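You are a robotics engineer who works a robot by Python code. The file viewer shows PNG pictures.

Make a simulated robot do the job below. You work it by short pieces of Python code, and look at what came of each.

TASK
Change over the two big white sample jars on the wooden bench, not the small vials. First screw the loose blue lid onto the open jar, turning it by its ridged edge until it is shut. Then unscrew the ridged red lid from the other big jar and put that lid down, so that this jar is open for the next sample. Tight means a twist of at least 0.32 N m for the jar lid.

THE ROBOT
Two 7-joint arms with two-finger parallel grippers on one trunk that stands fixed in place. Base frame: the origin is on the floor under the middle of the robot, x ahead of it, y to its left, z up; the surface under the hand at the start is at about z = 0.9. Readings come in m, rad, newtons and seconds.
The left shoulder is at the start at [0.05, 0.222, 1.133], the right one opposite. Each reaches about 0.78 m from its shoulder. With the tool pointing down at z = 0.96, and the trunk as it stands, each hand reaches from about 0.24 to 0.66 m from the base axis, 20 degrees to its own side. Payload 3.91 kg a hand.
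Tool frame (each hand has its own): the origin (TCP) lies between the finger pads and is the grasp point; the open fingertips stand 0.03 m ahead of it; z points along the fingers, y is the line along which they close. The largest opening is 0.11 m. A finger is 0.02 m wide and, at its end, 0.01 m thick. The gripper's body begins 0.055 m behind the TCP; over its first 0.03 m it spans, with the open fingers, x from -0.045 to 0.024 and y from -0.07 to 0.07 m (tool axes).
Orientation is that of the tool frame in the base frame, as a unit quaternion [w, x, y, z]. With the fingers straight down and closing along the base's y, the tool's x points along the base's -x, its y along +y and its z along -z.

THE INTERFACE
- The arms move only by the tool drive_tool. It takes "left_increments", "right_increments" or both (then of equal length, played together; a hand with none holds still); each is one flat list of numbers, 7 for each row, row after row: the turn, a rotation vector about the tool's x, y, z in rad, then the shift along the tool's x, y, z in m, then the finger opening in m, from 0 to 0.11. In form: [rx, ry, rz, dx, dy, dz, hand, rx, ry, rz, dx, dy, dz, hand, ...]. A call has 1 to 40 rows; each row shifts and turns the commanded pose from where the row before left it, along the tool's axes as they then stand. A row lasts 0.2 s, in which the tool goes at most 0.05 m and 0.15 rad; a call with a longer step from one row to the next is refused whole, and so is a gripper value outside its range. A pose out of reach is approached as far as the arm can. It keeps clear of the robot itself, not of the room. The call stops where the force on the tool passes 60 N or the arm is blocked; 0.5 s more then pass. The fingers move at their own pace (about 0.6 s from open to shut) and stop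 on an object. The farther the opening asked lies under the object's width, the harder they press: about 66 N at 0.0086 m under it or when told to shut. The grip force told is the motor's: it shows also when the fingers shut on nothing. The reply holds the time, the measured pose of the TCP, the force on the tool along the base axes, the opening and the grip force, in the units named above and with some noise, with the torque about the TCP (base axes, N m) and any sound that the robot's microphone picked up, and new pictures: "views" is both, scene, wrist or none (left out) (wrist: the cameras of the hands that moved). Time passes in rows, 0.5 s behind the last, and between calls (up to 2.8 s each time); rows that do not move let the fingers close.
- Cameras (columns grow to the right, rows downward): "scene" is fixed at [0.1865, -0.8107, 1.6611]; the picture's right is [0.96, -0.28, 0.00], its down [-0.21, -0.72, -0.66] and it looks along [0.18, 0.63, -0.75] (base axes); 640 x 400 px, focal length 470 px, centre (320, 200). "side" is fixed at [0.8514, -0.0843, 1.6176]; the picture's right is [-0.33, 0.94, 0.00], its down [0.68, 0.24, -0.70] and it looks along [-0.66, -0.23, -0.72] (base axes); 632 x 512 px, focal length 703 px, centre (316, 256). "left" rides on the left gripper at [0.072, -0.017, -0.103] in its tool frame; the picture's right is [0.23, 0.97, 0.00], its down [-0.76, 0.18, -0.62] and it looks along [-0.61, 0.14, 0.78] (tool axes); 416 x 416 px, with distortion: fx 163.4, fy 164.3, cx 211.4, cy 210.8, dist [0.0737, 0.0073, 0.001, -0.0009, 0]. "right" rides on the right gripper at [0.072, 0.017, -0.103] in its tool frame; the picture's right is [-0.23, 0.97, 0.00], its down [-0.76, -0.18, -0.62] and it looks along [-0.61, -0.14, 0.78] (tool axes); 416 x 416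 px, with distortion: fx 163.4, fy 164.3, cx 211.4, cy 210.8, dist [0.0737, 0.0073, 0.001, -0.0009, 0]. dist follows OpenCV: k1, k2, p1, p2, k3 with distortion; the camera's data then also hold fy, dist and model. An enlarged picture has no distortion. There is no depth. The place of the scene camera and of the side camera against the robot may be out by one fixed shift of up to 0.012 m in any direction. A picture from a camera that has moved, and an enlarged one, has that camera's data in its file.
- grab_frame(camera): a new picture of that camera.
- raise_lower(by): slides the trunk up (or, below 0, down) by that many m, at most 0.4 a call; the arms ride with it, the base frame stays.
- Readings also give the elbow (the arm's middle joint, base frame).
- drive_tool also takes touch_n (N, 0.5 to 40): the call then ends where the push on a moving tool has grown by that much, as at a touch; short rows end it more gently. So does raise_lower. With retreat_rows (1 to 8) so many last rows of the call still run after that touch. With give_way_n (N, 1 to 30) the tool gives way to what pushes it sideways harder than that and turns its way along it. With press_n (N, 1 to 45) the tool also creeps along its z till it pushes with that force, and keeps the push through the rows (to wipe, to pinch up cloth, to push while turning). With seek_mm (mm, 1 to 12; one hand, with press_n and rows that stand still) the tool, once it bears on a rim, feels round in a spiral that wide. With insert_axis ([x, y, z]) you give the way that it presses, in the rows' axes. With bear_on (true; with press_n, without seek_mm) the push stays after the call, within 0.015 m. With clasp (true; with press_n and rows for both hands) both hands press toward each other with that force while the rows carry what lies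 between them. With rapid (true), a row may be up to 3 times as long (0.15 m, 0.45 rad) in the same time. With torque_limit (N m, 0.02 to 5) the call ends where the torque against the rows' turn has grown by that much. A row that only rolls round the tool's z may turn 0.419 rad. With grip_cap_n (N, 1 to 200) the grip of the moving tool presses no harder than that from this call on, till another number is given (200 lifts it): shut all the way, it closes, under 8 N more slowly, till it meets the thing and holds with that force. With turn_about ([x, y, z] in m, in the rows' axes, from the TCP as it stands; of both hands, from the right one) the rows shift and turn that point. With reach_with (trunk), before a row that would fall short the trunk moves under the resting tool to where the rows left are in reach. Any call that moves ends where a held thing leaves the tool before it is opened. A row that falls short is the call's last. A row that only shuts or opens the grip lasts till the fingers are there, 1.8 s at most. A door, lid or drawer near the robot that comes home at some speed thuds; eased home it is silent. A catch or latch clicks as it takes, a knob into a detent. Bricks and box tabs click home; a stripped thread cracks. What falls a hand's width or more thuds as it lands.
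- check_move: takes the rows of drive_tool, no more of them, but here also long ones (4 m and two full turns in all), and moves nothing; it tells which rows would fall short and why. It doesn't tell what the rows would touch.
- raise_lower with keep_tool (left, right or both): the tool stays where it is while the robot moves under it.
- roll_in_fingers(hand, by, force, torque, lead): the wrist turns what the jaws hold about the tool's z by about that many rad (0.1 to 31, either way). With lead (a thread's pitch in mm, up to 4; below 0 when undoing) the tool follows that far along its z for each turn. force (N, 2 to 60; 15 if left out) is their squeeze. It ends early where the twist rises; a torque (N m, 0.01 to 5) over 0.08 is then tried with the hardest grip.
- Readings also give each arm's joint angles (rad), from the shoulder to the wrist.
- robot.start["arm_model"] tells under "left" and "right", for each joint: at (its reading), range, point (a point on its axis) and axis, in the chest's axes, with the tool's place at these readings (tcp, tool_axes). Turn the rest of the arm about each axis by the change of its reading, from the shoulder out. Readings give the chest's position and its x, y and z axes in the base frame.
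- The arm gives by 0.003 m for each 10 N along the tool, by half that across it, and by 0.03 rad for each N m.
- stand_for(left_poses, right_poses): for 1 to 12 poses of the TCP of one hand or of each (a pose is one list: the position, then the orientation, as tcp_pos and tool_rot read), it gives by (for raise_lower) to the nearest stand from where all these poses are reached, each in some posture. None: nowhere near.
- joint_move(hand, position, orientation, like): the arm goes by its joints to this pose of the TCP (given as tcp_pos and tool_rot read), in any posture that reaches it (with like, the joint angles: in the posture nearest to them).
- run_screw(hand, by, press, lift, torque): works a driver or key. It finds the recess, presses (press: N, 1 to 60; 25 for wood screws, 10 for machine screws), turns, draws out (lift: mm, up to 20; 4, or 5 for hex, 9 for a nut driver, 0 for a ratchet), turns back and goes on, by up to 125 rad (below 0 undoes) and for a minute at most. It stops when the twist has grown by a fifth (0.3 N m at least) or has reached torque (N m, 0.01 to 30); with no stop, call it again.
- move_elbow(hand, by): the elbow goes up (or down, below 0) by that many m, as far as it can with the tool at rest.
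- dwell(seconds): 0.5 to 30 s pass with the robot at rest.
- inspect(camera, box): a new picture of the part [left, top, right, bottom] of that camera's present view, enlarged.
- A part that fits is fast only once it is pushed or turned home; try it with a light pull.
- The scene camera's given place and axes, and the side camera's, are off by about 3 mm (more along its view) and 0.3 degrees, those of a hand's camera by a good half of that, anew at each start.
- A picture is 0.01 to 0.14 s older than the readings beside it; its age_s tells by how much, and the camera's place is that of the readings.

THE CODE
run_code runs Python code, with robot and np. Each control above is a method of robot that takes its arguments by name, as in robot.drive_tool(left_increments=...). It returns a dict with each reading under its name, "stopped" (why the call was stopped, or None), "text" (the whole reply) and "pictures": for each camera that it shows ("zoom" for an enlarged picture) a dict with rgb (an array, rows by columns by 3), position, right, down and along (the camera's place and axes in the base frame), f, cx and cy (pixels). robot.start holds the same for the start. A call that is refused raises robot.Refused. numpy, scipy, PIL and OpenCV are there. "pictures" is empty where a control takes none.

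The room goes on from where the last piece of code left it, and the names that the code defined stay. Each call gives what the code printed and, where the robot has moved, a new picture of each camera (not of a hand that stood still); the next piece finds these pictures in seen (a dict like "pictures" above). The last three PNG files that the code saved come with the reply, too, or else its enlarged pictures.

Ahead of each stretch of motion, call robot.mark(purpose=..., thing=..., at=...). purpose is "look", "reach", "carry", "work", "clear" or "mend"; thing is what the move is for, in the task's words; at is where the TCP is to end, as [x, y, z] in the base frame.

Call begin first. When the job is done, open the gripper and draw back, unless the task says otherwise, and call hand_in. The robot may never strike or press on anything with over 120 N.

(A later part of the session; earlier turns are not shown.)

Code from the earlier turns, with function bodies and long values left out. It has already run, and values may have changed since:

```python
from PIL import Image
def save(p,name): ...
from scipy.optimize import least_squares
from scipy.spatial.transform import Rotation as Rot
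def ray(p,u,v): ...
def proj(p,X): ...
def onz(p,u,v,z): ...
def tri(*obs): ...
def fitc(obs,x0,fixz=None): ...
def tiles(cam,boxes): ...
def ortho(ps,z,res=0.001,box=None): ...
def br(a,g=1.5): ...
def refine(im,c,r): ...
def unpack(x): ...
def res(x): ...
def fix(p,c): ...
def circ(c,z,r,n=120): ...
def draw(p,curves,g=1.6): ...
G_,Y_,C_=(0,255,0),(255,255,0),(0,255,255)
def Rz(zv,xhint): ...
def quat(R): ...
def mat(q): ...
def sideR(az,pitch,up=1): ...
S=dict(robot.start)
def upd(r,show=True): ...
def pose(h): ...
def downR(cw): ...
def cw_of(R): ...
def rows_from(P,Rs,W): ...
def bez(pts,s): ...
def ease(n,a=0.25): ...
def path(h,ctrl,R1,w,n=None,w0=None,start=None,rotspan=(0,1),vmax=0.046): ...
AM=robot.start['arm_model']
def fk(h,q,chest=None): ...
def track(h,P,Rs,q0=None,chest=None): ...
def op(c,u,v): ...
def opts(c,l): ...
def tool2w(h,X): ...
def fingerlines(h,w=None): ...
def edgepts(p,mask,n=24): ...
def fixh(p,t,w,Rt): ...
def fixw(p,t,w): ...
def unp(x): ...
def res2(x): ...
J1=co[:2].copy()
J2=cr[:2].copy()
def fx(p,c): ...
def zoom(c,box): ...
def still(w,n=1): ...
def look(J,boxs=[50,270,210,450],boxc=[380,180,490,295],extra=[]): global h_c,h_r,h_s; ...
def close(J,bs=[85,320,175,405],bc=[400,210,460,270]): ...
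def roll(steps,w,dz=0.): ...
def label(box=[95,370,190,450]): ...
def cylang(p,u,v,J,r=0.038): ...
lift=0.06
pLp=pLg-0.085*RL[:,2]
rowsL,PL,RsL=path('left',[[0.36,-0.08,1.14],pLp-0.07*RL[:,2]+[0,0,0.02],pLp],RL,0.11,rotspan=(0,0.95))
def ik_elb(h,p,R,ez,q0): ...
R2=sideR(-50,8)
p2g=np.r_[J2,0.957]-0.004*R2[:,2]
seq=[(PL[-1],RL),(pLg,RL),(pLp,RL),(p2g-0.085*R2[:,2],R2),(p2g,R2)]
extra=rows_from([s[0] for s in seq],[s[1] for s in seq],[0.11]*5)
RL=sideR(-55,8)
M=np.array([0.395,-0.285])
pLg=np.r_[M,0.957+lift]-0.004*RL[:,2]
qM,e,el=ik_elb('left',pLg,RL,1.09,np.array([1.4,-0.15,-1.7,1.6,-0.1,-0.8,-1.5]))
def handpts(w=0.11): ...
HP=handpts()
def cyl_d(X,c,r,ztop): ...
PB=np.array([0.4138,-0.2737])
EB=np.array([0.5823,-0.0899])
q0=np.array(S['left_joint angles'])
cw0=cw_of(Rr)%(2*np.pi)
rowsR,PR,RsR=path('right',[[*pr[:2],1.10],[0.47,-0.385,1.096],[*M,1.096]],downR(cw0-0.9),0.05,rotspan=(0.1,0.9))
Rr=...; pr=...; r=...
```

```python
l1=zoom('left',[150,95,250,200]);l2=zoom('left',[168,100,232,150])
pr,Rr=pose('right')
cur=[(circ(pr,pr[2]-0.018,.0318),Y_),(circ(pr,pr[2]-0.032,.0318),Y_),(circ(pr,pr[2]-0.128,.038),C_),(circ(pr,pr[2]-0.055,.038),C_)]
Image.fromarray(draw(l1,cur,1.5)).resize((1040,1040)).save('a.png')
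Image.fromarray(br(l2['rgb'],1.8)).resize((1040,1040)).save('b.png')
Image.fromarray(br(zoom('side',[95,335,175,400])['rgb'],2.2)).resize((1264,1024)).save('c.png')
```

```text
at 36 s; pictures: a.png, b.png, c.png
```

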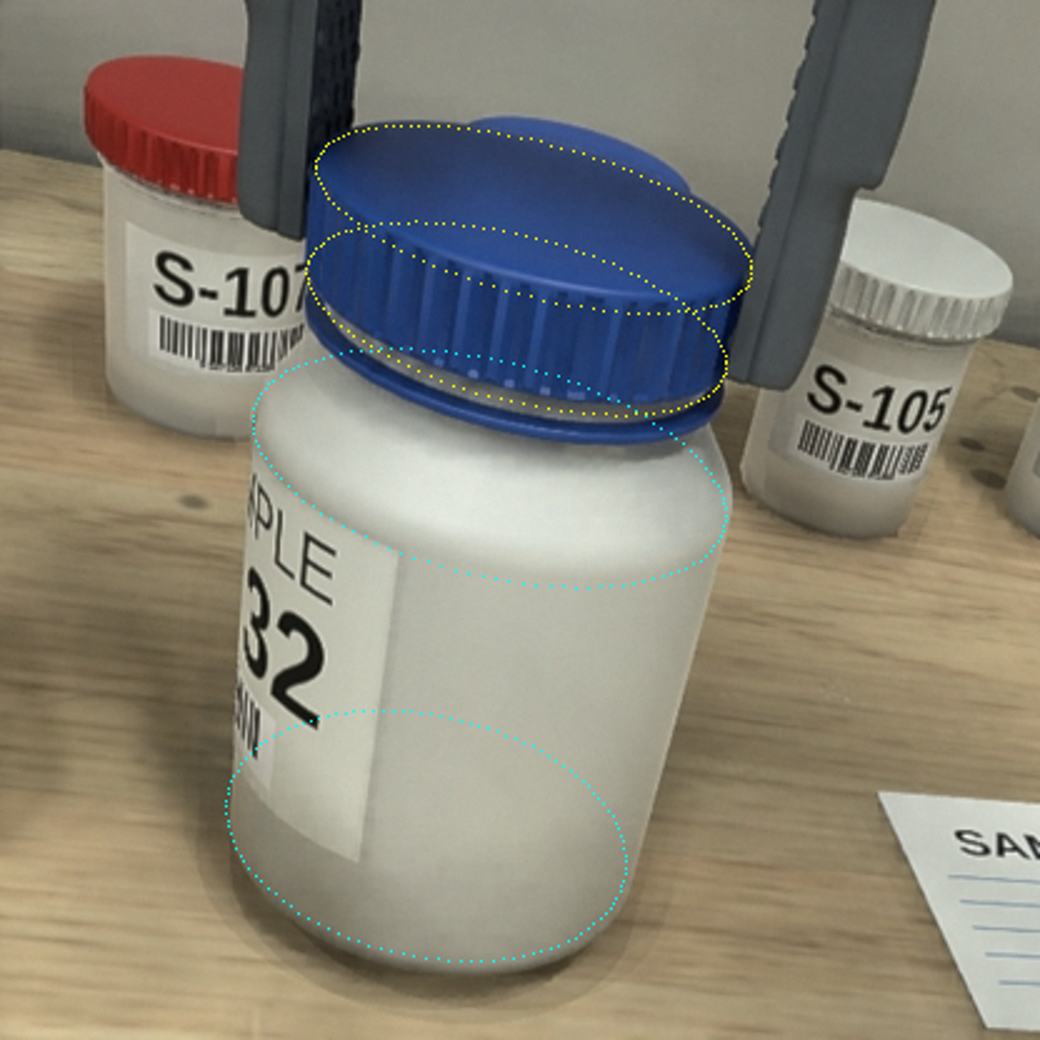

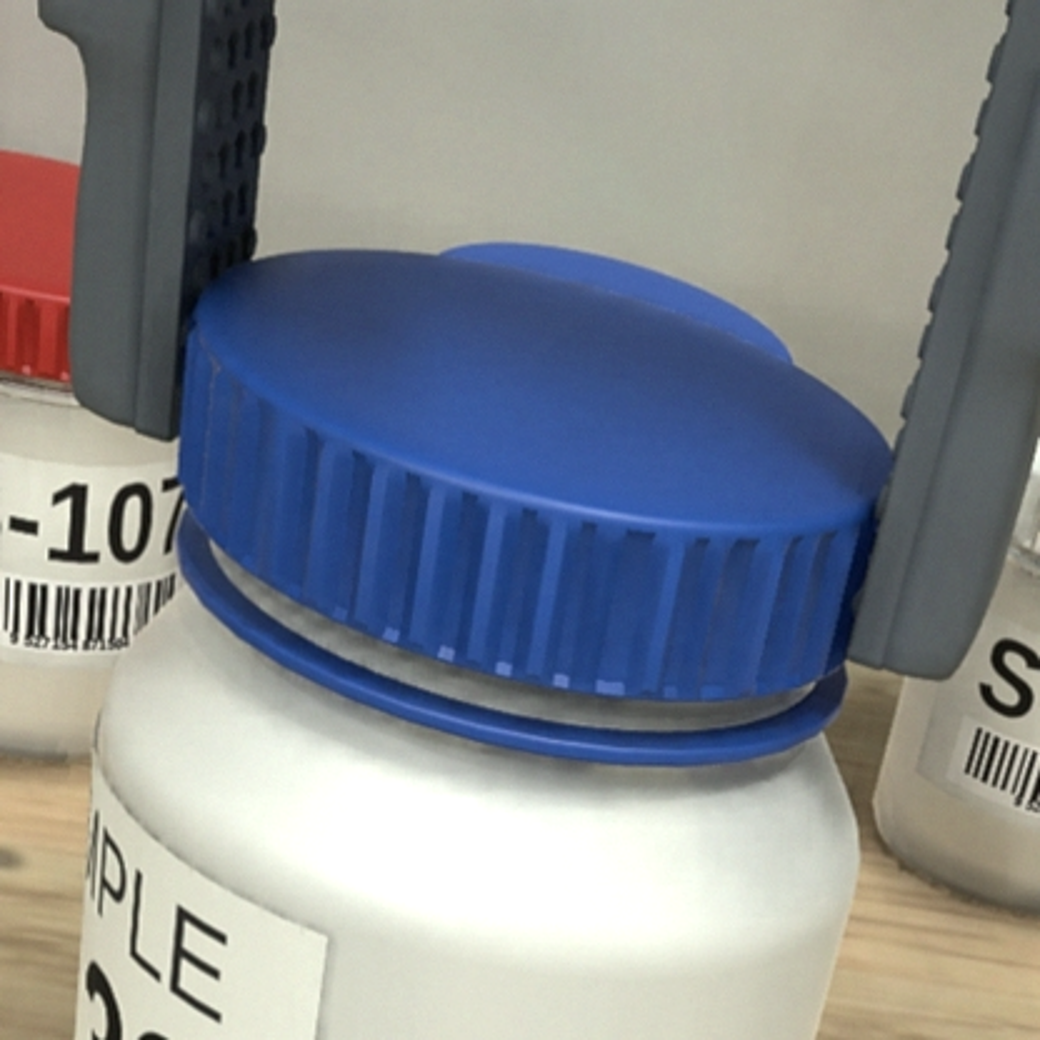

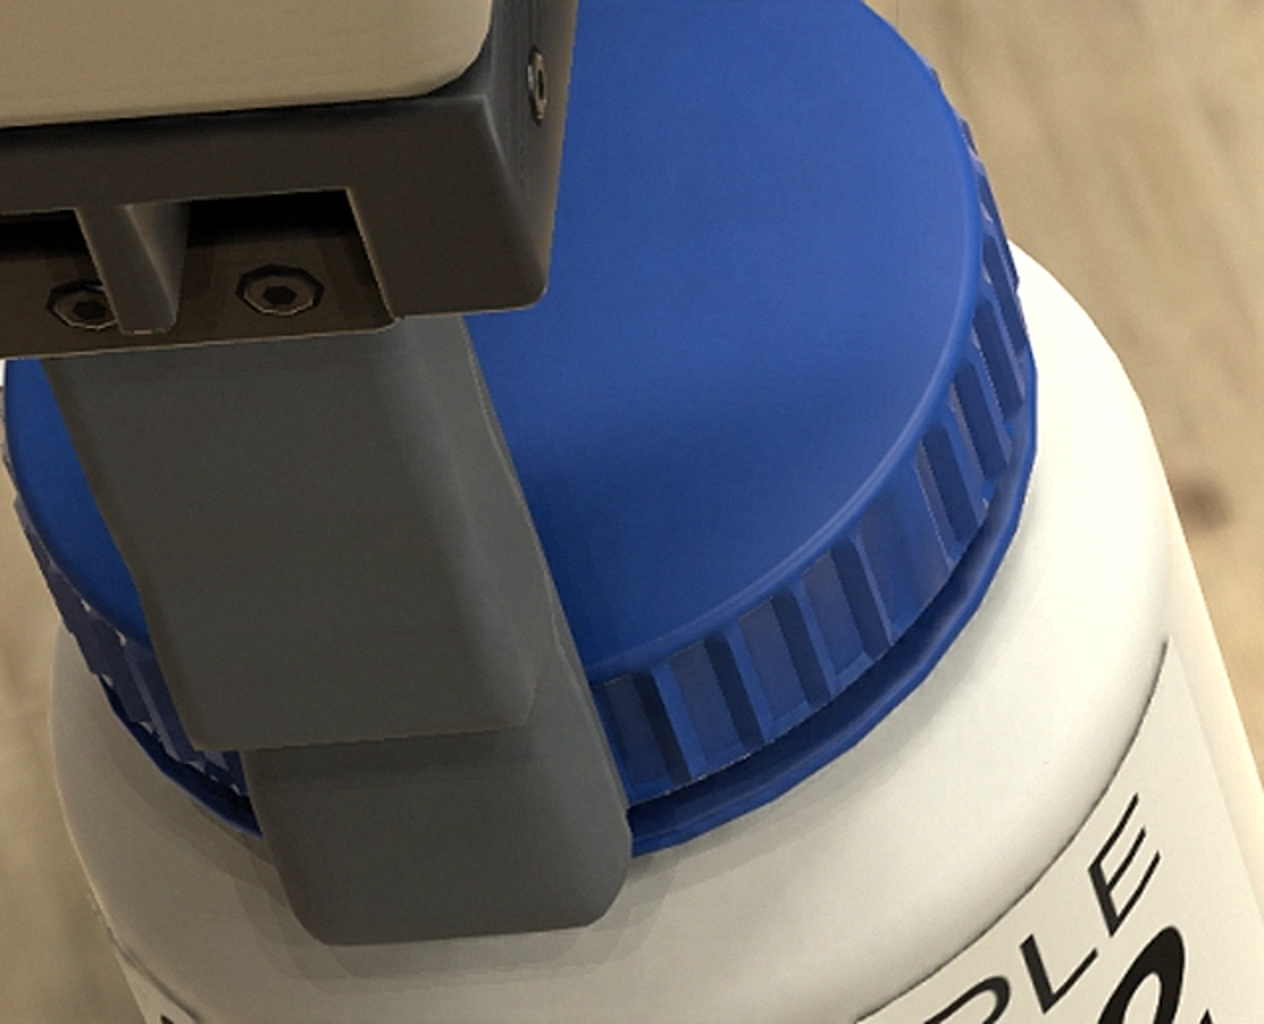

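```python
pl,Rl=pose('left');ax=Rl[:,2].copy();ax[2]=0;ax/=np.linalg.norm(ax)
pr,Rr=pose('right');cw0=cw_of(Rr)%(2*np.pi);Rm=downR(cw0-0.9)
Mc=pl+0.004*ax;Mc[2]=1.096
Mt=Mc+0.0015*Rm[:,0]
rowsR,PR,RsR=path('right',[[*pr[:2],1.105],Mt+0.10*ax,Mt+0.05*ax,Mt],Rm,0.05,rotspan=(0.05,0.85))
print(Rr[:,0],Mt,len(PR));print(np.c_[PR,(PR-Mc)@ax,(PR-Mc)@Rl[:,1]])
ck=robot.check_move(right_increments=rowsR)['text'];print(ck)
if 'every row' in ck:
    robot.mark(purpose='carry',thing='jar with the blue lid (into the holding hand)',at=[float(x) for x in Mt])
    r=upd(robot.drive_tool(right_increments=rowsR,views='none'))
    Image.fromarray(br(zoom('left',[60,20,360,320])['rgb'],1.5)).resize((832,832)).save('a.png')
    Image.fromarray(br(zoom('side',[190,230,390,400])['rgb'],2)).save('b.png')
```

```text
[ 0.4146 -0.91   -0.0046] [ 0.398  -0.2855  1.096 ] 11
[[ 0.5106 -0.4126  1.0382  0.1698 -0.0203]
 [ 0.5103 -0.4123  1.0462  0.1694 -0.0202]
 [ 0.5067 -0.4093  1.0635  0.1649 -0.019 ]
 [ 0.4943 -0.3983  1.0817  0.1488 -0.0152]
 [ 0.4776 -0.3824  1.091   0.1261 -0.0106]
 [ 0.4604 -0.3647  1.0948  0.1018 -0.0067]
 [ 0.4438 -0.3461  1.0961  0.077  -0.0038]
 [ 0.428  -0.3267  1.0962  0.0521 -0.002 ]
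 [ 0.413  -0.3067  1.0961  0.0271 -0.0011]
 [ 0.4025 -0.2921  1.096   0.0091 -0.001 ]
 [ 0.398  -0.2855  1.096   0.0011 -0.001 ]]
every row is in reach
clock: 38.8
left_tcp_pos: [0.3942, -0.2818, 1.0178]
left_tool_rot: [0.303, 0.669, -0.348, 0.582]
left_contact_force: [-0.5, -0.3, 0.1]
left_ft_torque: [-0.03, -0.01, -0.03]
left_width: 0.1102
left_grip_force: 0.0
left_joint angles: [1.412, -0.171, -1.763, 1.616, -0.119, -0.845, -1.484]
left_elbow: [0.338, 0.153, 1.0936]
right_tcp_pos: [0.3987, -0.2877, 1.096]
right_tool_rot: [-0.002, 0.993, -0.12, -0.002]
right_contact_force: [-0.9, 0.8, -1.6]
right_ft_torque: [-0.01, 0.0, 0.02]
right_width: 0.0628
right_grip_force: 66.2
right_joint angles: [1.838, 1.073, -1.41, 1.854, -1.323, 1.908, 1.077]
right_elbow: [0.2017, -0.4744, 1.1893]
right joints allow a turn about the tool's z of: [1.92, -4.014]
trunk travel left (down, up): [-0.38, 0.102]
chest position: [-0.0004, -0.0006, 1.1397]
chest axes: [[1.0, 0.0, 0.0], [0.0, 1.0, 0.0], [0.0, 0.0, 1.0]]
at 39 s; pictures: scene, right, side, a.png, b.png
```

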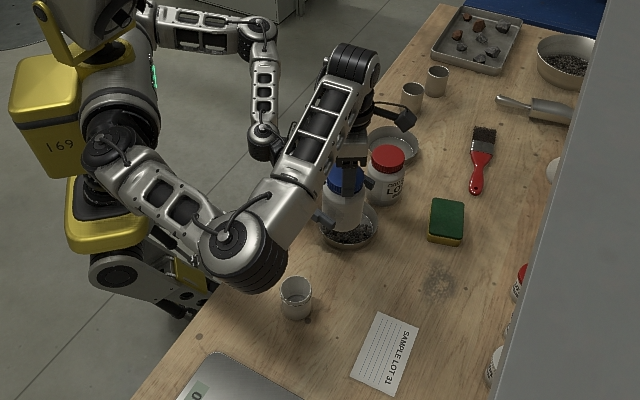

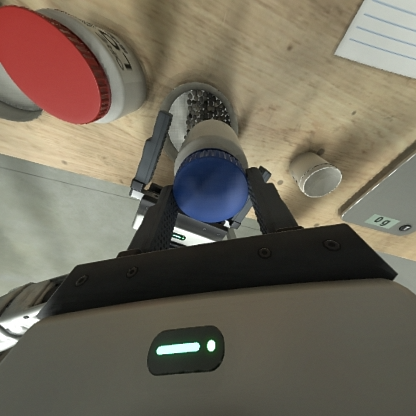

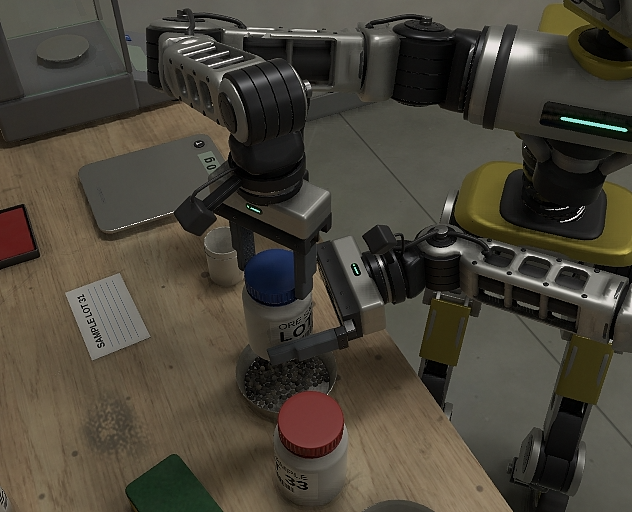

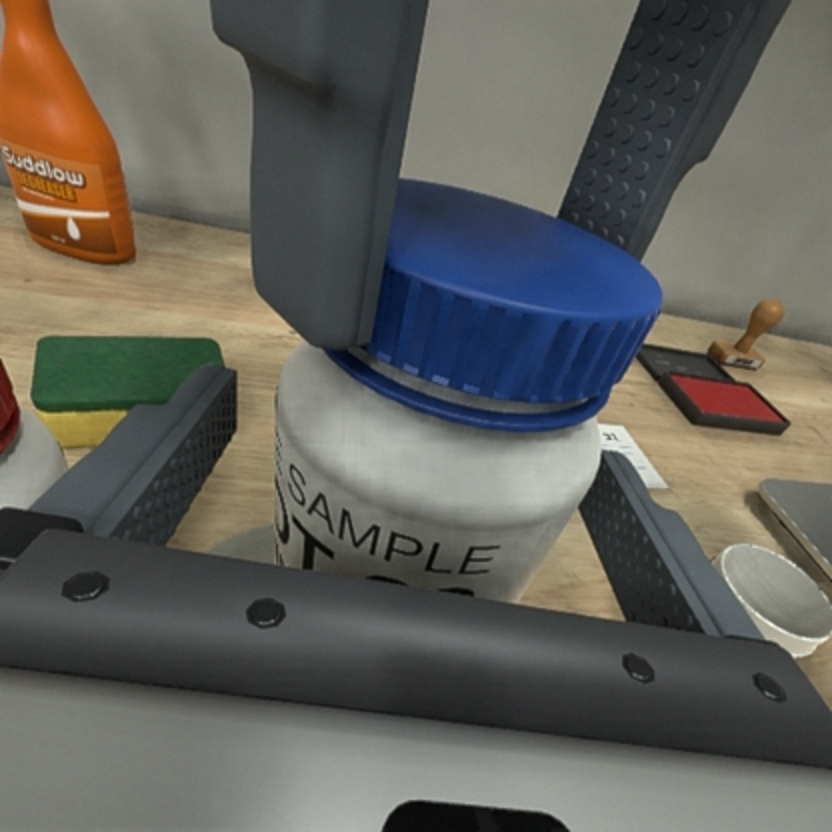

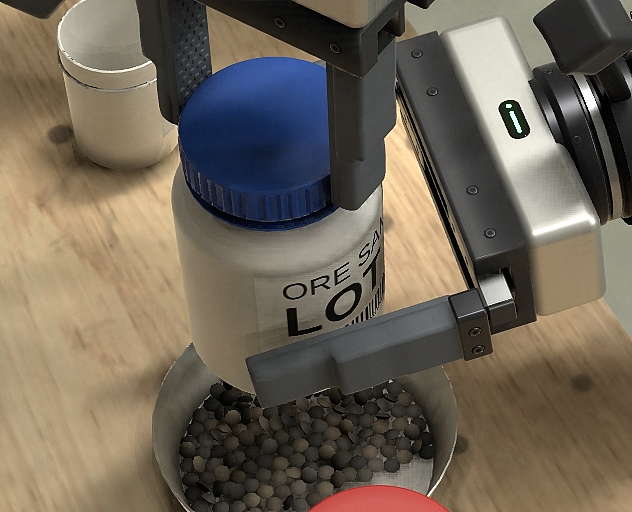

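```python
robot.mark(purpose='reach',thing='jar with the blue lid (hold its body)',at=[float(x) for x in pose('left')[0]])
r=upd(robot.drive_tool(left_increments=still(0.06,1),grip_cap_n=45,views='none'))
labA=zoom('side',[235,290,325,370]);cwA=cw_of(pose('right')[1])%(2*np.pi);JA=pose('right')[0][:2].copy()
rows=roll([0.06]+[0.1]*17,0.05,dz=0.0035/(2*np.pi))
ck=robot.check_move(right_increments=rows)['text'];print(ck)
if 'every row' in ck and 0.07<S['left_width']<0.08:
    robot.mark(purpose='work',thing='blue lid',at=[float(x) for x in pose('right')[0]])
    r=upd(robot.drive_tool(right_increments=rows,torque_limit=0.45,views='none'))
    print('turned',cw_of(pose('right')[1])%(2*np.pi)-cwA)
    labB=zoom('side',[235,290,325,370])
    Image.fromarray(br(zoom('left',[60,20,360,320])['rgb'],1.5)).resize((832,832)).save('a.png')
    Image.fromarray(br(np.hstack([labA['rgb'],labB['rgb']]),2)).save('b.png')
```

```text
clock: 40.9
left_tcp_pos: [0.3933, -0.2817, 1.019]
left_tool_rot: [0.303, 0.67, -0.348, 0.581]
left_contact_force: [1.0, -2.7, 0.6]
left_mean force: [0.18, -0.22, 0.13]
left_ft_torque: [0.04, 0.12, 0.0]
left_width: 0.0734
left_grip_force: 39.5
left_joint angles: [1.415, -0.171, -1.763, 1.62, -0.112, -0.846, -1.485]
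left_elbow: [0.3367, 0.1529, 1.0902]
right_tcp_pos: [0.3984, -0.2872, 1.096]
right_tool_rot: [-0.004, 0.993, -0.121, -0.002]
right_contact_force: [-0.5, 1.9, -1.2]
right_mean force: [-0.27, 0.21, -1.08]
right_ft_torque: [0.07, 0.05, 0.04]
right_width: 0.0628
right_grip_force: 66.3
right_joint angles: [1.838, 1.073, -1.41, 1.852, -1.318, 1.908, 1.077]
right_elbow: [0.2017, -0.4744, 1.1893]
left joints allow a turn about the tool's z of: [2.269, -2.269]
trunk travel left (down, up): [-0.38, 0.102]
chest position: [-0.0003, -0.0006, 1.1397]
chest axes: [[1.0, 0.0, -0.0001], [0.0, 1.0, 0.0], [0.0001, 0.0, 1.0]]
every row is in reach
clock: 43.9
left_tcp_pos: [0.3944, -0.2814, 1.0169]
left_tool_rot: [0.304, 0.669, -0.352, 0.58]
left_contact_force: [0.3, -1.5, 0.3]
left_ft_torque: [0.02, 0.0, 0.26]
left_width: 0.0734
left_grip_force: 39.5
left_joint angles: [1.421, -0.166, -1.763, 1.625, -0.108, -0.841, -1.489]
left_elbow: [0.3362, 0.1536, 1.0926]
right_tcp_pos: [0.399, -0.286, 1.0956]
right_tool_rot: [0.006, 0.833, -0.554, -0.002]
right_contact_force: [-0.9, -0.4, 0.0]
right_ft_torque: [-0.02, 0.04, -0.28]
right_width: 0.0628
right_grip_force: 65.9
right_joint angles: [1.895, 1.068, -1.482, 1.85, -1.304, 1.894, 2.005]
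right_elbow: [0.201, -0.473, 1.19]
right joints allow a turn about the tool's z of: [1.047, -4.887]
trunk travel left (down, up): [-0.381, 0.102]
chest position: [-0.0006, -0.0011, 1.1384]
chest axes: [[1.0, 0.0, 0.0], [0.0, 1.0, 0.0002], [0.0, -0.0002, 1.0]]
stopped in row 11 (right hand): the torque grew by the amount asked; the commanded pose is now the measured one
turned 0.9312769174559508
at 44 s; pictures: scene, right, left, side, a.png, b.png
```

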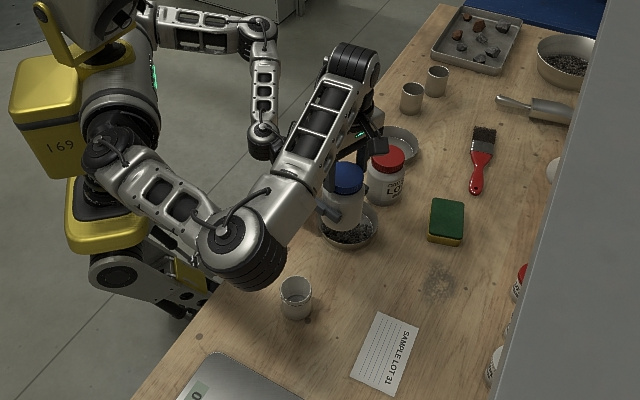

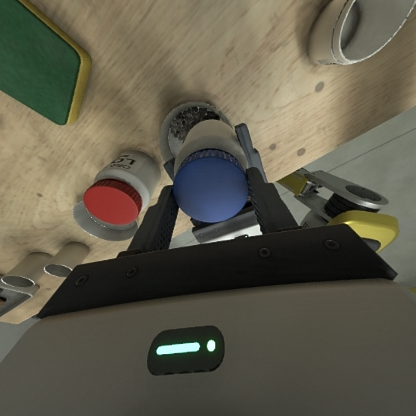

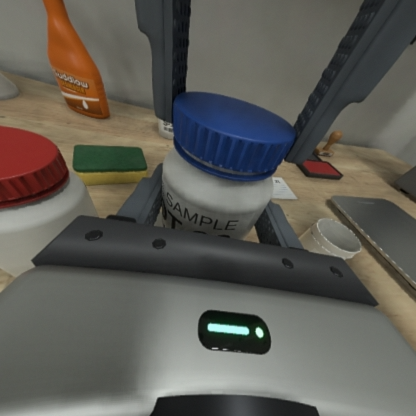

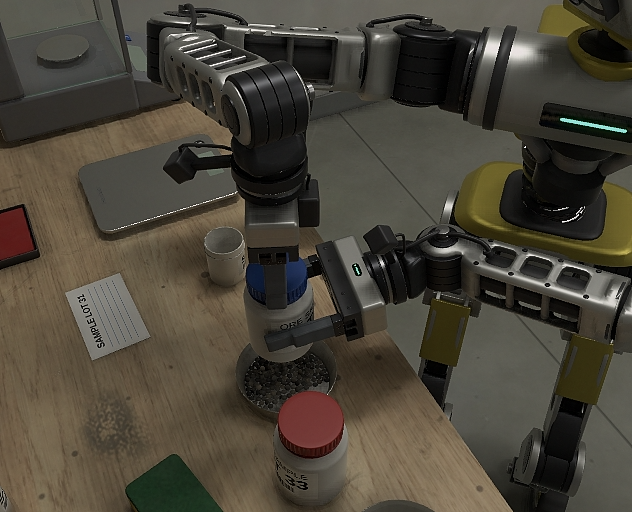

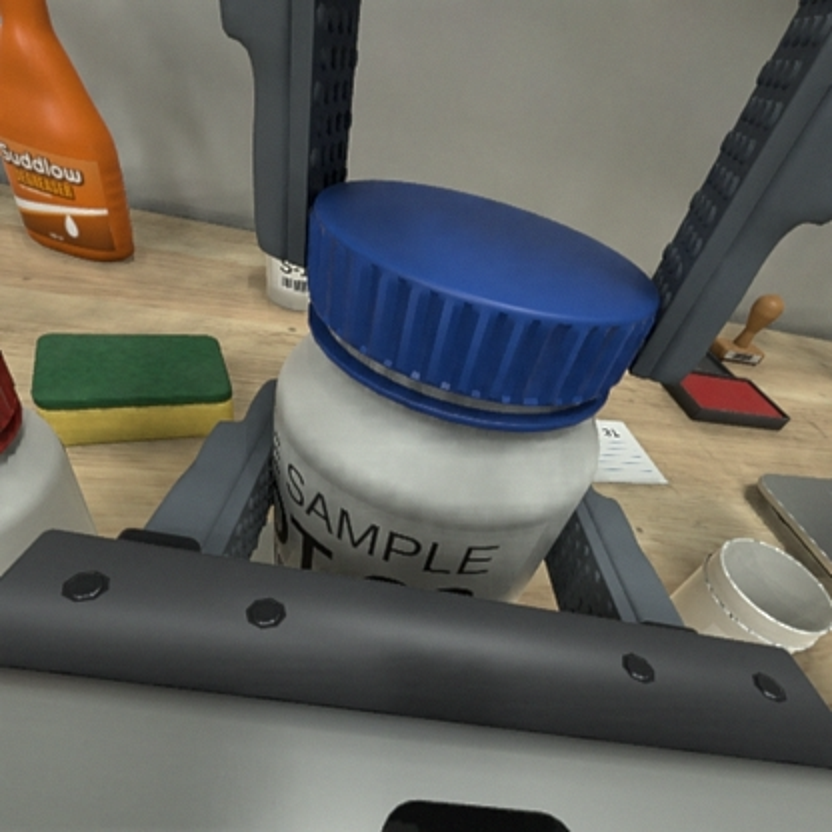

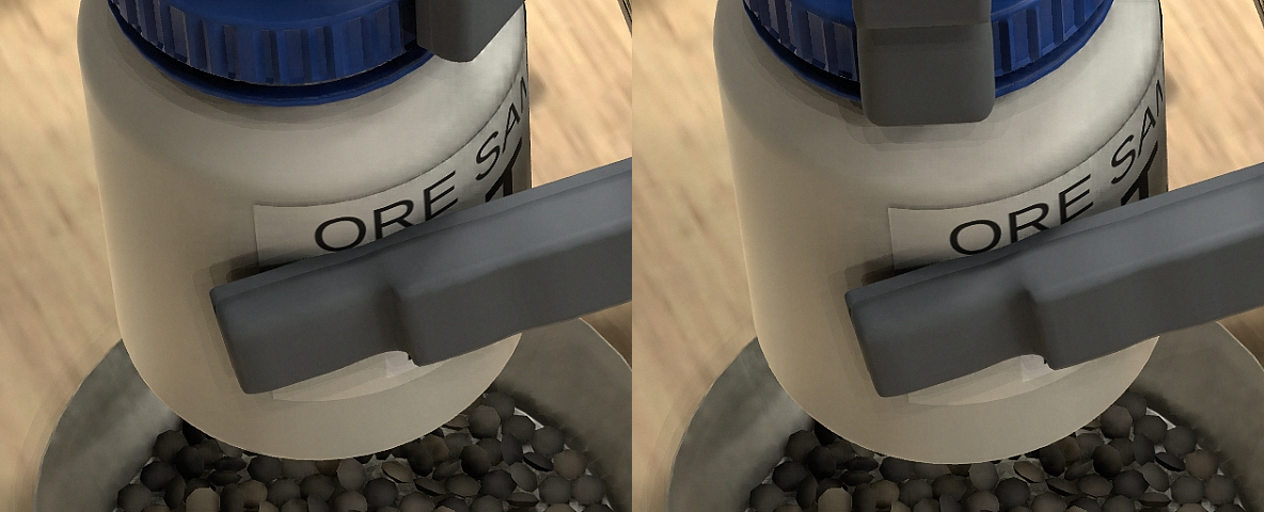

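```python
cwB=cw_of(pose('right')[1])%(2*np.pi)
r=upd(robot.drive_tool(right_increments=roll([0.03,0.025,0.02],0.05),views='none'),False)
print(r['stopped'],cw_of(pose('right')[1])%(2*np.pi)-cwB,S['right_ft_torque'],S['left_ft_torque'],S['right_contact_force'],[k for k in r if 'sound' in k])
print(r['text'].splitlines()[-1])
```

```text
None 0.0560190743886384 [0.01, -0.01, 0.54] [-0.05, 0.03, -0.53] [0.8, -1.0, -0.7] []
chest axes: [[1.0, 0.0, -0.0001], [0.0, 1.0, 0.0001], [0.0001, -0.0001, 1.0]]
at 45 s; pictures: scene, right, side
```

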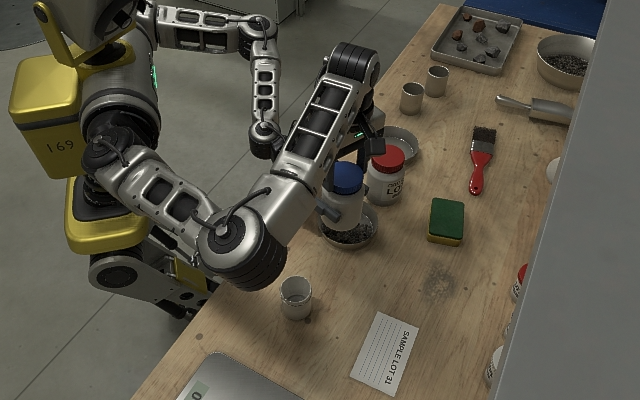

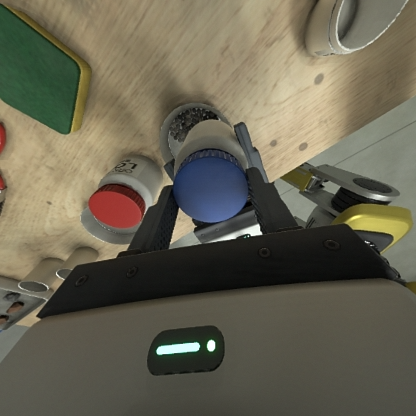

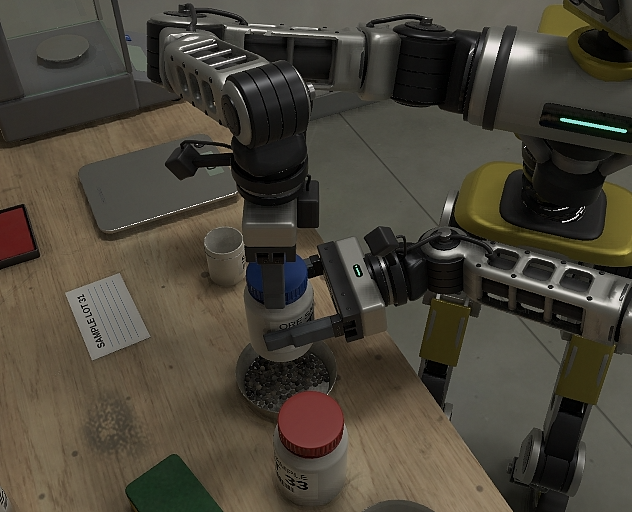

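```python
pr,Rr=pose('right');pl,Rl=pose('left');cwC=cw_of(Rr)%(2*np.pi)
Rb=downR(cwC+0.25);Jt=np.r_[J1+0.002*Rb[:2,0],1.0362]
R2=sideR(-48,8);ax2=np.r_[R2[:2,2],0]/np.linalg.norm(R2[:2,2]);p2g=np.r_[J2,0.957]-0.003*ax2
n=14
rowsR,PR,RsR=path('right',[pr+0.06*ax,pr+0.11*ax,[*Jt[:2],1.105],Jt],Rb,0.05,n=n,rotspan=(0.2,0.9))
rowsL,PL,RsL=path('left',[pl-0.17*ax+[0,0,0.01],p2g-0.18*ax2+[0,0,0.03],p2g-0.13*ax2+[0,0,0.008],p2g-0.08*ax2,p2g],R2,0.11,n=n,rotspan=(0.1,0.7))
for i in range(n+1):
    X=HP@RsL[i].T+PL[i];jb=PR[i,2]-0.135
    print(PL[i],'J2 %.3f PB %.3f EB %.3f z %.3f'%(cyl_d(X,J2,.038,1.016),cyl_d(X,PB,.059,.932),cyl_d(X,EB,.059,.932),X[:,2].min()),'| jar',PR[i],'gap to bowl %.3f'%max(jb-0.932,np.linalg.norm(PR[i,:2]-PB)-0.097))
print(np.linalg.norm(np.diff(PL,axis=0),axis=1).max())
print(robot.check_move(left_increments=rowsL,right_increments=rowsR)['text'])
```

```text
[ 0.394  -0.2813  1.0171] J2 0.034 PB 0.049 EB 0.140 z 0.980 | jar [ 0.3986 -0.2859  1.0958] gap to bowl 0.029
[ 0.3894 -0.2745  1.0175] J2 0.035 PB 0.051 EB 0.141 z 0.981 | jar [ 0.4013 -0.2898  1.0958] gap to bowl 0.029
[ 0.3804 -0.2598  1.0182] J2 0.034 PB 0.059 EB 0.142 z 0.981 | jar [ 0.4071 -0.2979  1.0958] gap to bowl 0.029
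[ 0.3687 -0.2364  1.0184] J2 0.035 PB 0.070 EB 0.146 z 0.982 | jar [ 0.4158 -0.3103  1.0959] gap to bowl 0.029
[ 0.359  -0.2067  1.0169] J2 0.044 PB 0.071 EB 0.138 z 0.980 | jar [ 0.4266 -0.3249  1.096 ] gap to bowl 0.029
[ 0.3557 -0.1758  1.0129] J2 0.058 PB 0.074 EB 0.126 z 0.976 | jar [ 0.4377 -0.3392  1.096 ] gap to bowl 0.029
[ 0.3613 -0.146   1.0055] J2 0.073 PB 0.075 EB 0.109 z 0.969 | jar [ 0.4493 -0.3532  1.0958] gap to bowl 0.029
[ 0.3783 -0.1227  0.9941] J2 0.081 PB 0.070 EB 0.086 z 0.957 | jar [ 0.4613 -0.3667  1.095 ] gap to bowl 0.028
[ 0.4048 -0.1147  0.9806] J2 0.075 PB 0.054 EB 0.056 z 0.944 | jar [ 0.4737 -0.3798  1.0928] gap to bowl 0.026
[ 0.4324 -0.1241  0.9695] J2 0.059 PB 0.032 EB 0.029 z 0.933 | jar [ 0.4862 -0.392   1.0882] gap to bowl 0.042
[ 0.4565 -0.1427  0.9625] J2 0.038 PB 0.015 EB 0.015 z 0.926 | jar [ 0.4979 -0.4025  1.0793] gap to bowl 0.057
[ 0.4785 -0.1648  0.9588] J2 0.021 PB 0.011 EB 0.011 z 0.922 | jar [ 0.5064 -0.4097  1.0652] gap to bowl 0.068
[ 0.4961 -0.1841  0.9574] J2 0.017 PB 0.009 EB 0.013 z 0.920 | jar [ 0.51   -0.4126  1.0508] gap to bowl 0.072
[ 0.5076 -0.1969  0.957 ] J2 0.018 PB 0.009 EB 0.004 z 0.920 | jar [ 0.5109 -0.4133  1.041 ] gap to bowl 0.073
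[ 0.5131 -0.203   0.957 ] J2 0.015 PB 0.009 EB 0.001 z 0.920 | jar [ 0.511  -0.4133  1.0362] gap to bowl 0.073
0.03136493279499938
every row is in reach
at 45 s; pictures: scene, side
```

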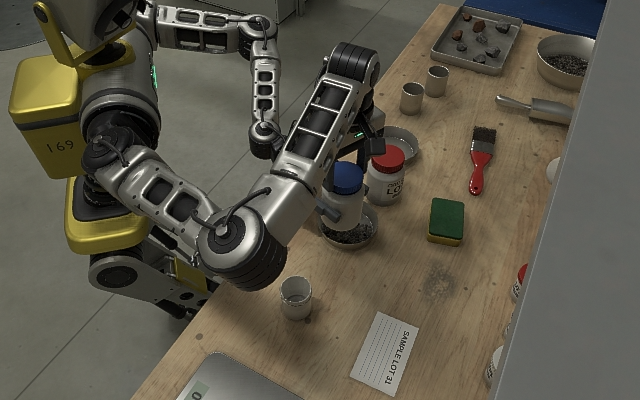

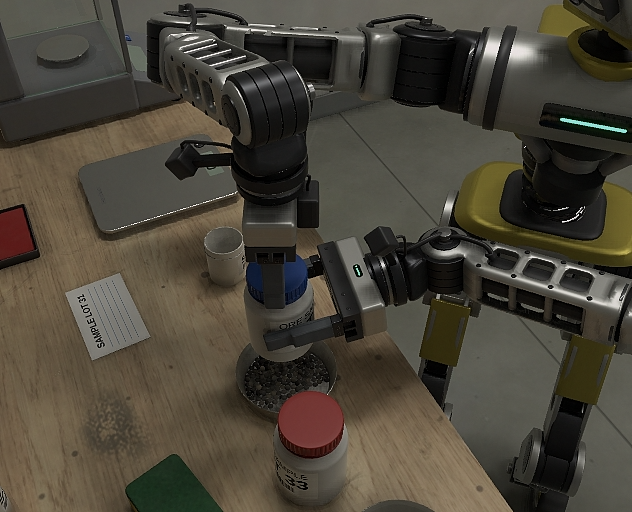

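```python
HP=np.array([p for p in handpts() if not(p[0]<-0.04 and abs(p[1])>0.03)]+[(-.026,y,z) for y in np.linspace(-.072,.072,9) for z in(-.055,-.08,-.1)])
R2=sideR(-46,8);ax2=np.r_[R2[:2,2],0]/np.linalg.norm(R2[:2,2]);p2g=np.r_[J2,0.961]-0.003*ax2
n=13
rowsR,PR,RsR=path('right',[pr+0.06*ax,pr+0.11*ax,[*Jt[:2],1.105],Jt],Rb,0.05,n=n,rotspan=(0.2,0.9))
rowsL,PL,RsL=path('left',[pl-0.16*ax+[0,0,0.01],p2g-0.175*ax2+[0,0,0.03],p2g-0.13*ax2+[0,0,0.008],p2g-0.08*ax2,p2g],R2,0.11,n=n,rotspan=(0.1,0.7))
cl_=np.array([[cyl_d(HP@R.T+p,*o) for o in((J2,.038,1.016),(PB,.059,.932),(EB,.059,.932))] for p,R in zip(PL,RsL)]);print(cl_.min(0))
ck=robot.check_move(left_increments=rowsL,right_increments=rowsR)['text'];print(ck)
if 'every row' in ck and cl_.min()>0.01:
    robot.mark(purpose='clear',thing='jar with the blue lid (holding hand lets go)',at=[float(x) for x in pl])
    r=upd(robot.drive_tool(left_increments=still(0.11,1),views='none'),False)
    print(S['left_width'],S['right_width'],S['right_contact_force'],r['stopped'])
    if S['left_width']>0.1 and not r['stopped']:
        robot.mark(purpose='carry',thing='jar with the blue lid (back to its place)',at=[float(x) for x in Jt])
        r=upd(robot.drive_tool(left_increments=rowsL,right_increments=rowsR,views='none'))
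        look(J1)
        Image.fromarray(br(zoom('left',[60,20,360,320])['rgb'],1.5)).resize((832,832)).save('a.png')
```

```text
[0.0153 0.0115 0.0112]
every row is in reach
0.1097 0.0628 [0.2, 0.5, -0.6] None
clock: 48.8
left_tcp_pos: [0.5115, -0.2003, 0.9617]
left_tool_rot: [0.251, 0.698, -0.289, 0.606]
left_contact_force: [0.6, 0.2, -0.2]
left_ft_torque: [0.0, -0.01, 0.0]
left_width: 0.1097
left_grip_force: 0.2
left_joint angles: [1.333, 0.017, -1.799, 1.459, -0.295, -0.705, -1.347]
left_elbow: [0.3381, 0.208, 1.0637]
right_tcp_pos: [0.5097, -0.4138, 1.0343]
right_tool_rot: [0.0, 0.735, -0.678, 0.003]
right_contact_force: [-0.6, 0.2, 0.1]
right_ft_torque: [-0.02, 0.01, 0.03]
right_width: 0.0628
right_grip_force: 66.1
right_joint angles: [1.74, 0.983, -1.541, 1.206, -1.545, 1.761, 1.717]
right_elbow: [0.2262, -0.4563, 1.1689]
left joints allow a turn about the tool's z of: [2.618, -2.967]
right joints allow a turn about the tool's z of: [1.222, -4.712]
trunk travel left (down, up): [-0.381, 0.102]
chest position: [-0.0005, -0.001, 1.1379]
chest axes: [[1.0, 0.0, -0.0001], [0.0, 1.0, 0.0], [0.0001, 0.0, 1.0]]
at 49 s; pictures: scene, right, left, side, b.png, c.png, a.png
```

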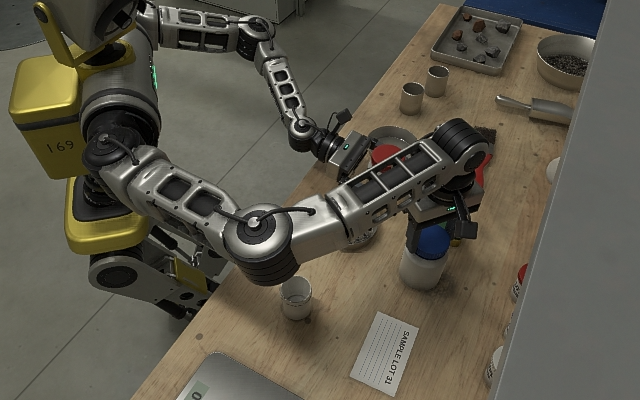

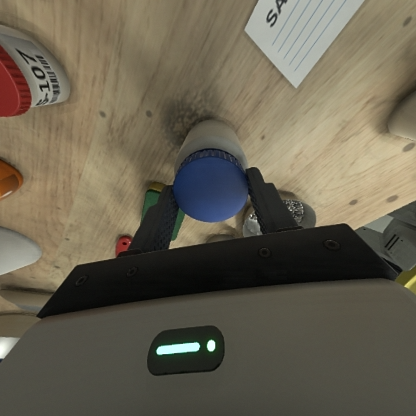

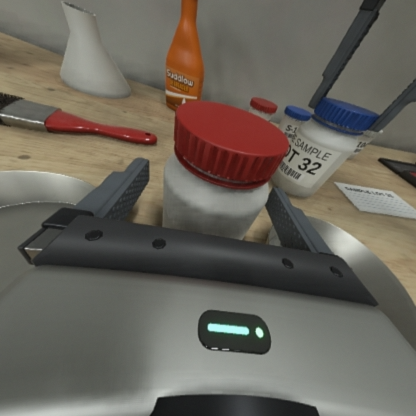

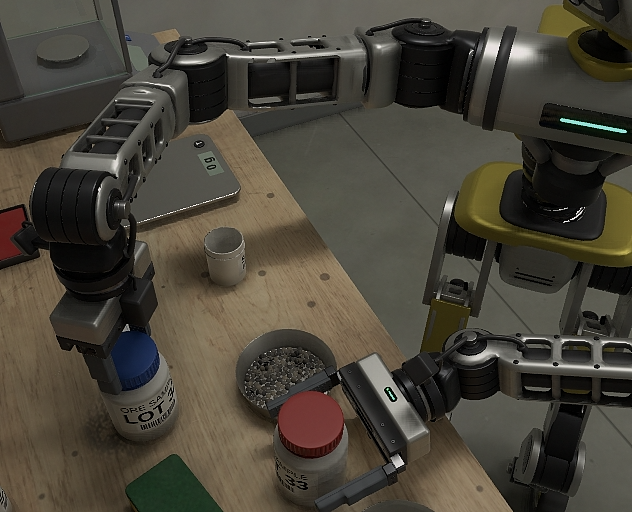

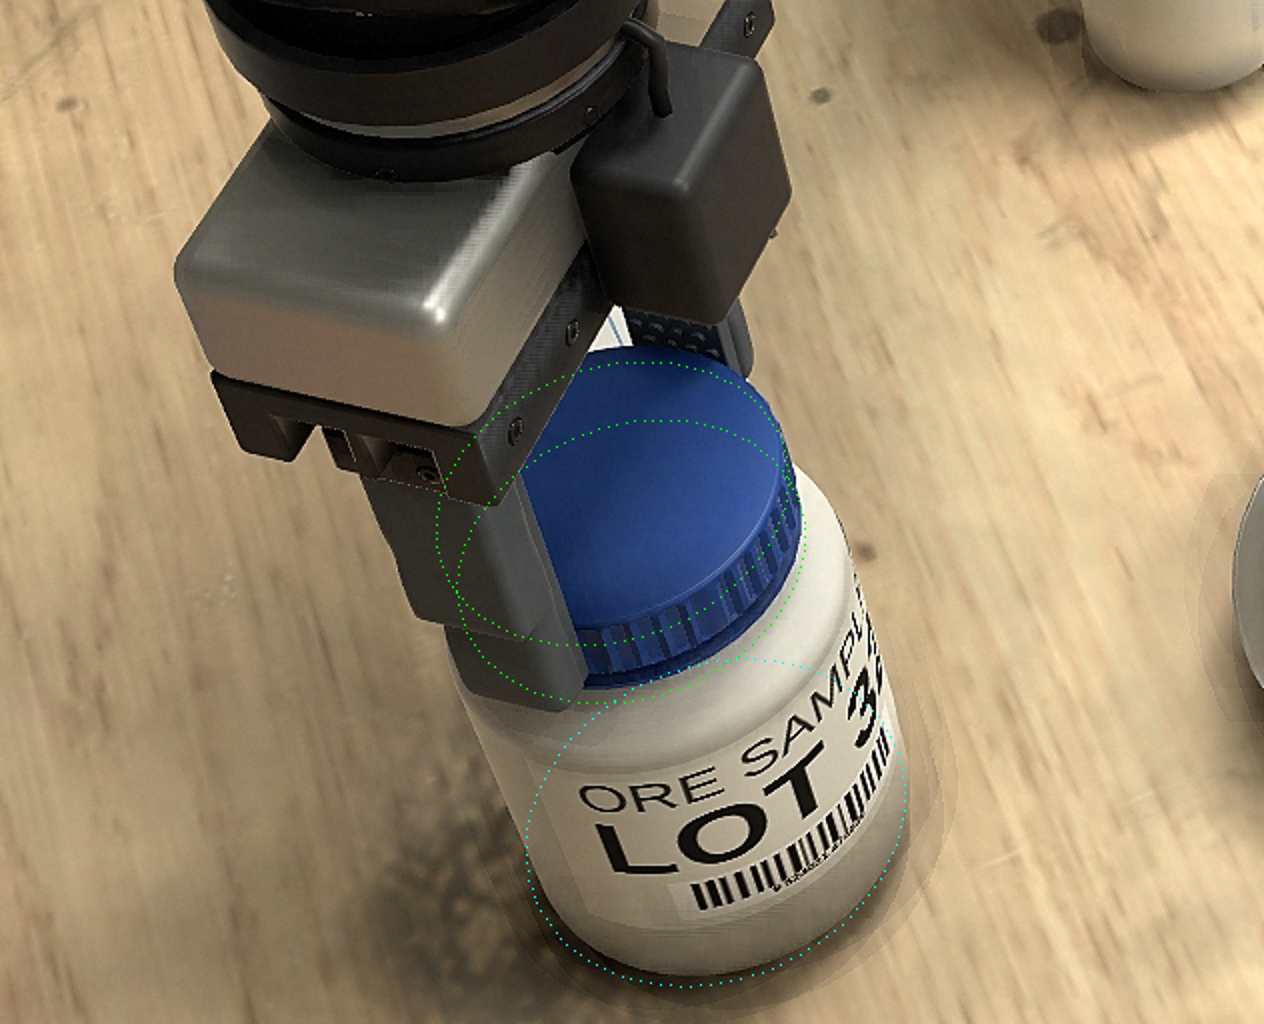

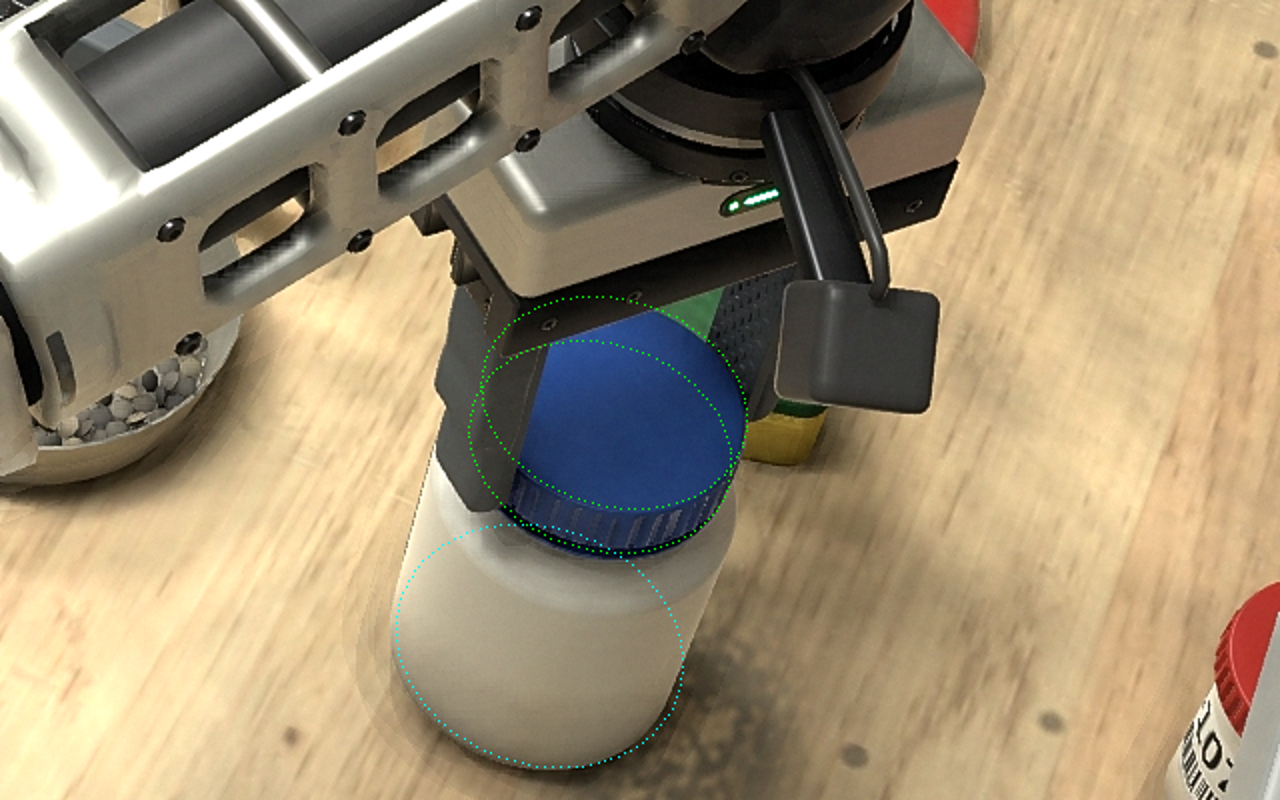

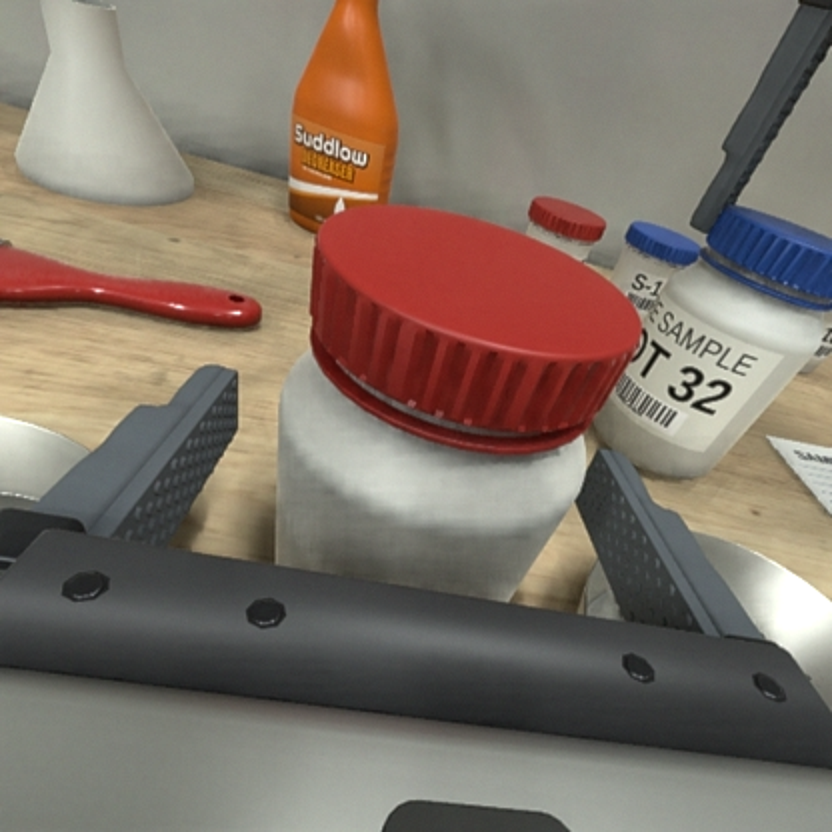

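```python
pr,Rr=pose('right');cwD=cw_of(Rr)%(2*np.pi);Rg=downR(cwD+0.35)
rowsR,PR,RsR=path('right',[[*pr[:2],1.09],[*pr[:2],1.11],[*J2,1.11],[*J2,1.10],[*J2,1.0345]],Rg,0.088,rotspan=(0.15,0.8),vmax=0.04)
n=len(PR)-1
print(np.c_[PR,[[cyl_d(handpts(0.088)@R.T+p,J,.033,1.016) for J in(pr[:2],J2)] for p,R in zip(PR,RsR)]]);print(track('right',PR,RsR)[-1])
rowsL=still(0.1097,2)+still(0.06,n-2)
ck=robot.check_move(left_increments=rowsL,right_increments=rowsR)['text'];print(ck)
if 'every row' in ck:
    robot.mark(purpose='clear',thing='blue lid',at=[float(x) for x in pr])
    r=upd(robot.drive_tool(right_increments=still(0.088,1),views='none'),False);print(S['right_width'],r['stopped'])
    robot.mark(purpose='reach',thing='red lid',at=[float(J2[0]),float(J2[1]),1.0345])
    r=upd(robot.drive_tool(left_increments=rowsL,right_increments=rowsR,views='none'))
    pr,Rr=pose('right')
    Image.fromarray(draw(zoom('right',[150,110,280,240]),[(circ(pr,1.0154,.0318),Y_)])).resize((832,832)).save('a.png')
    Image.fromarray(draw(zoom('side',[240,350,400,512]),[(circ(pr,1.0154,.0318),Y_)],2)).save('b.png')
    Image.fromarray(br(zoom('left',[60,20,360,320])['rgb'],1.5)).resize((832,832)).save('c.png')
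```

```text
[[ 0.5097 -0.4138  1.0343  0.0125  0.1485]
 [ 0.5097 -0.4135  1.0479  0.0125  0.1554]
 [ 0.51   -0.4024  1.0763  0.0317  0.1558]
 [ 0.5109 -0.367   1.0935  0.0522  0.1309]
 [ 0.5119 -0.3278  1.0996  0.0742  0.0997]
 [ 0.513  -0.2881  1.1004  0.0997  0.0707]
 [ 0.514  -0.2487  1.0956  0.1276  0.0515]
 [ 0.5149 -0.2141  1.0775  0.1522  0.0328]
 [ 0.5152 -0.2054  1.0481  0.1405  0.0127]
 [ 0.5152 -0.2052  1.0345  0.1284  0.0126]]
[ 1.7292  0.648  -1.5308  1.3985 -1.4687  1.7256  2.6012  0.      0.    ]
every row is in reach
0.0876 None
clock: 51.5
left_tcp_pos: [0.5123, -0.2016, 0.9614]
left_tool_rot: [0.251, 0.697, -0.29, 0.605]
left_contact_force: [-0.1, 0.6, 0.2]
left_ft_torque: [-0.01, 0.01, 0.0]
left_width: 0.0747
left_grip_force: 41.4
left_joint angles: [1.325, 0.016, -1.799, 1.452, -0.307, -0.703, -1.344]
left_elbow: [0.3391, 0.2064, 1.0662]
right_tcp_pos: [0.516, -0.2067, 1.0373]
right_tool_rot: [0.001, -0.607, 0.795, 0.002]
right_contact_force: [-0.5, -0.2, 0.1]
right_ft_torque: [-0.01, -0.01, 0.0]
right_width: 0.0876
right_grip_force: 0.2
right_joint angles: [1.737, 0.654, -1.548, 1.398, -1.456, 1.712, 2.594]
right_elbow: [0.2963, -0.3893, 1.1848]
left joints allow a turn about the tool's z of: [2.618, -2.967]
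right joints allow a turn about the tool's z of: [0.349, -5.585]
trunk travel left (down, up): [-0.381, 0.102]
chest position: [0.0014, -0.0, 1.1413]
chest axes: [[1.0, 0.0, 0.0], [0.0, 1.0, 0.0], [0.0, 0.0, 1.0]]
at 52 s; pictures: scene, right, left, side, a.png, b.png, c.png
```

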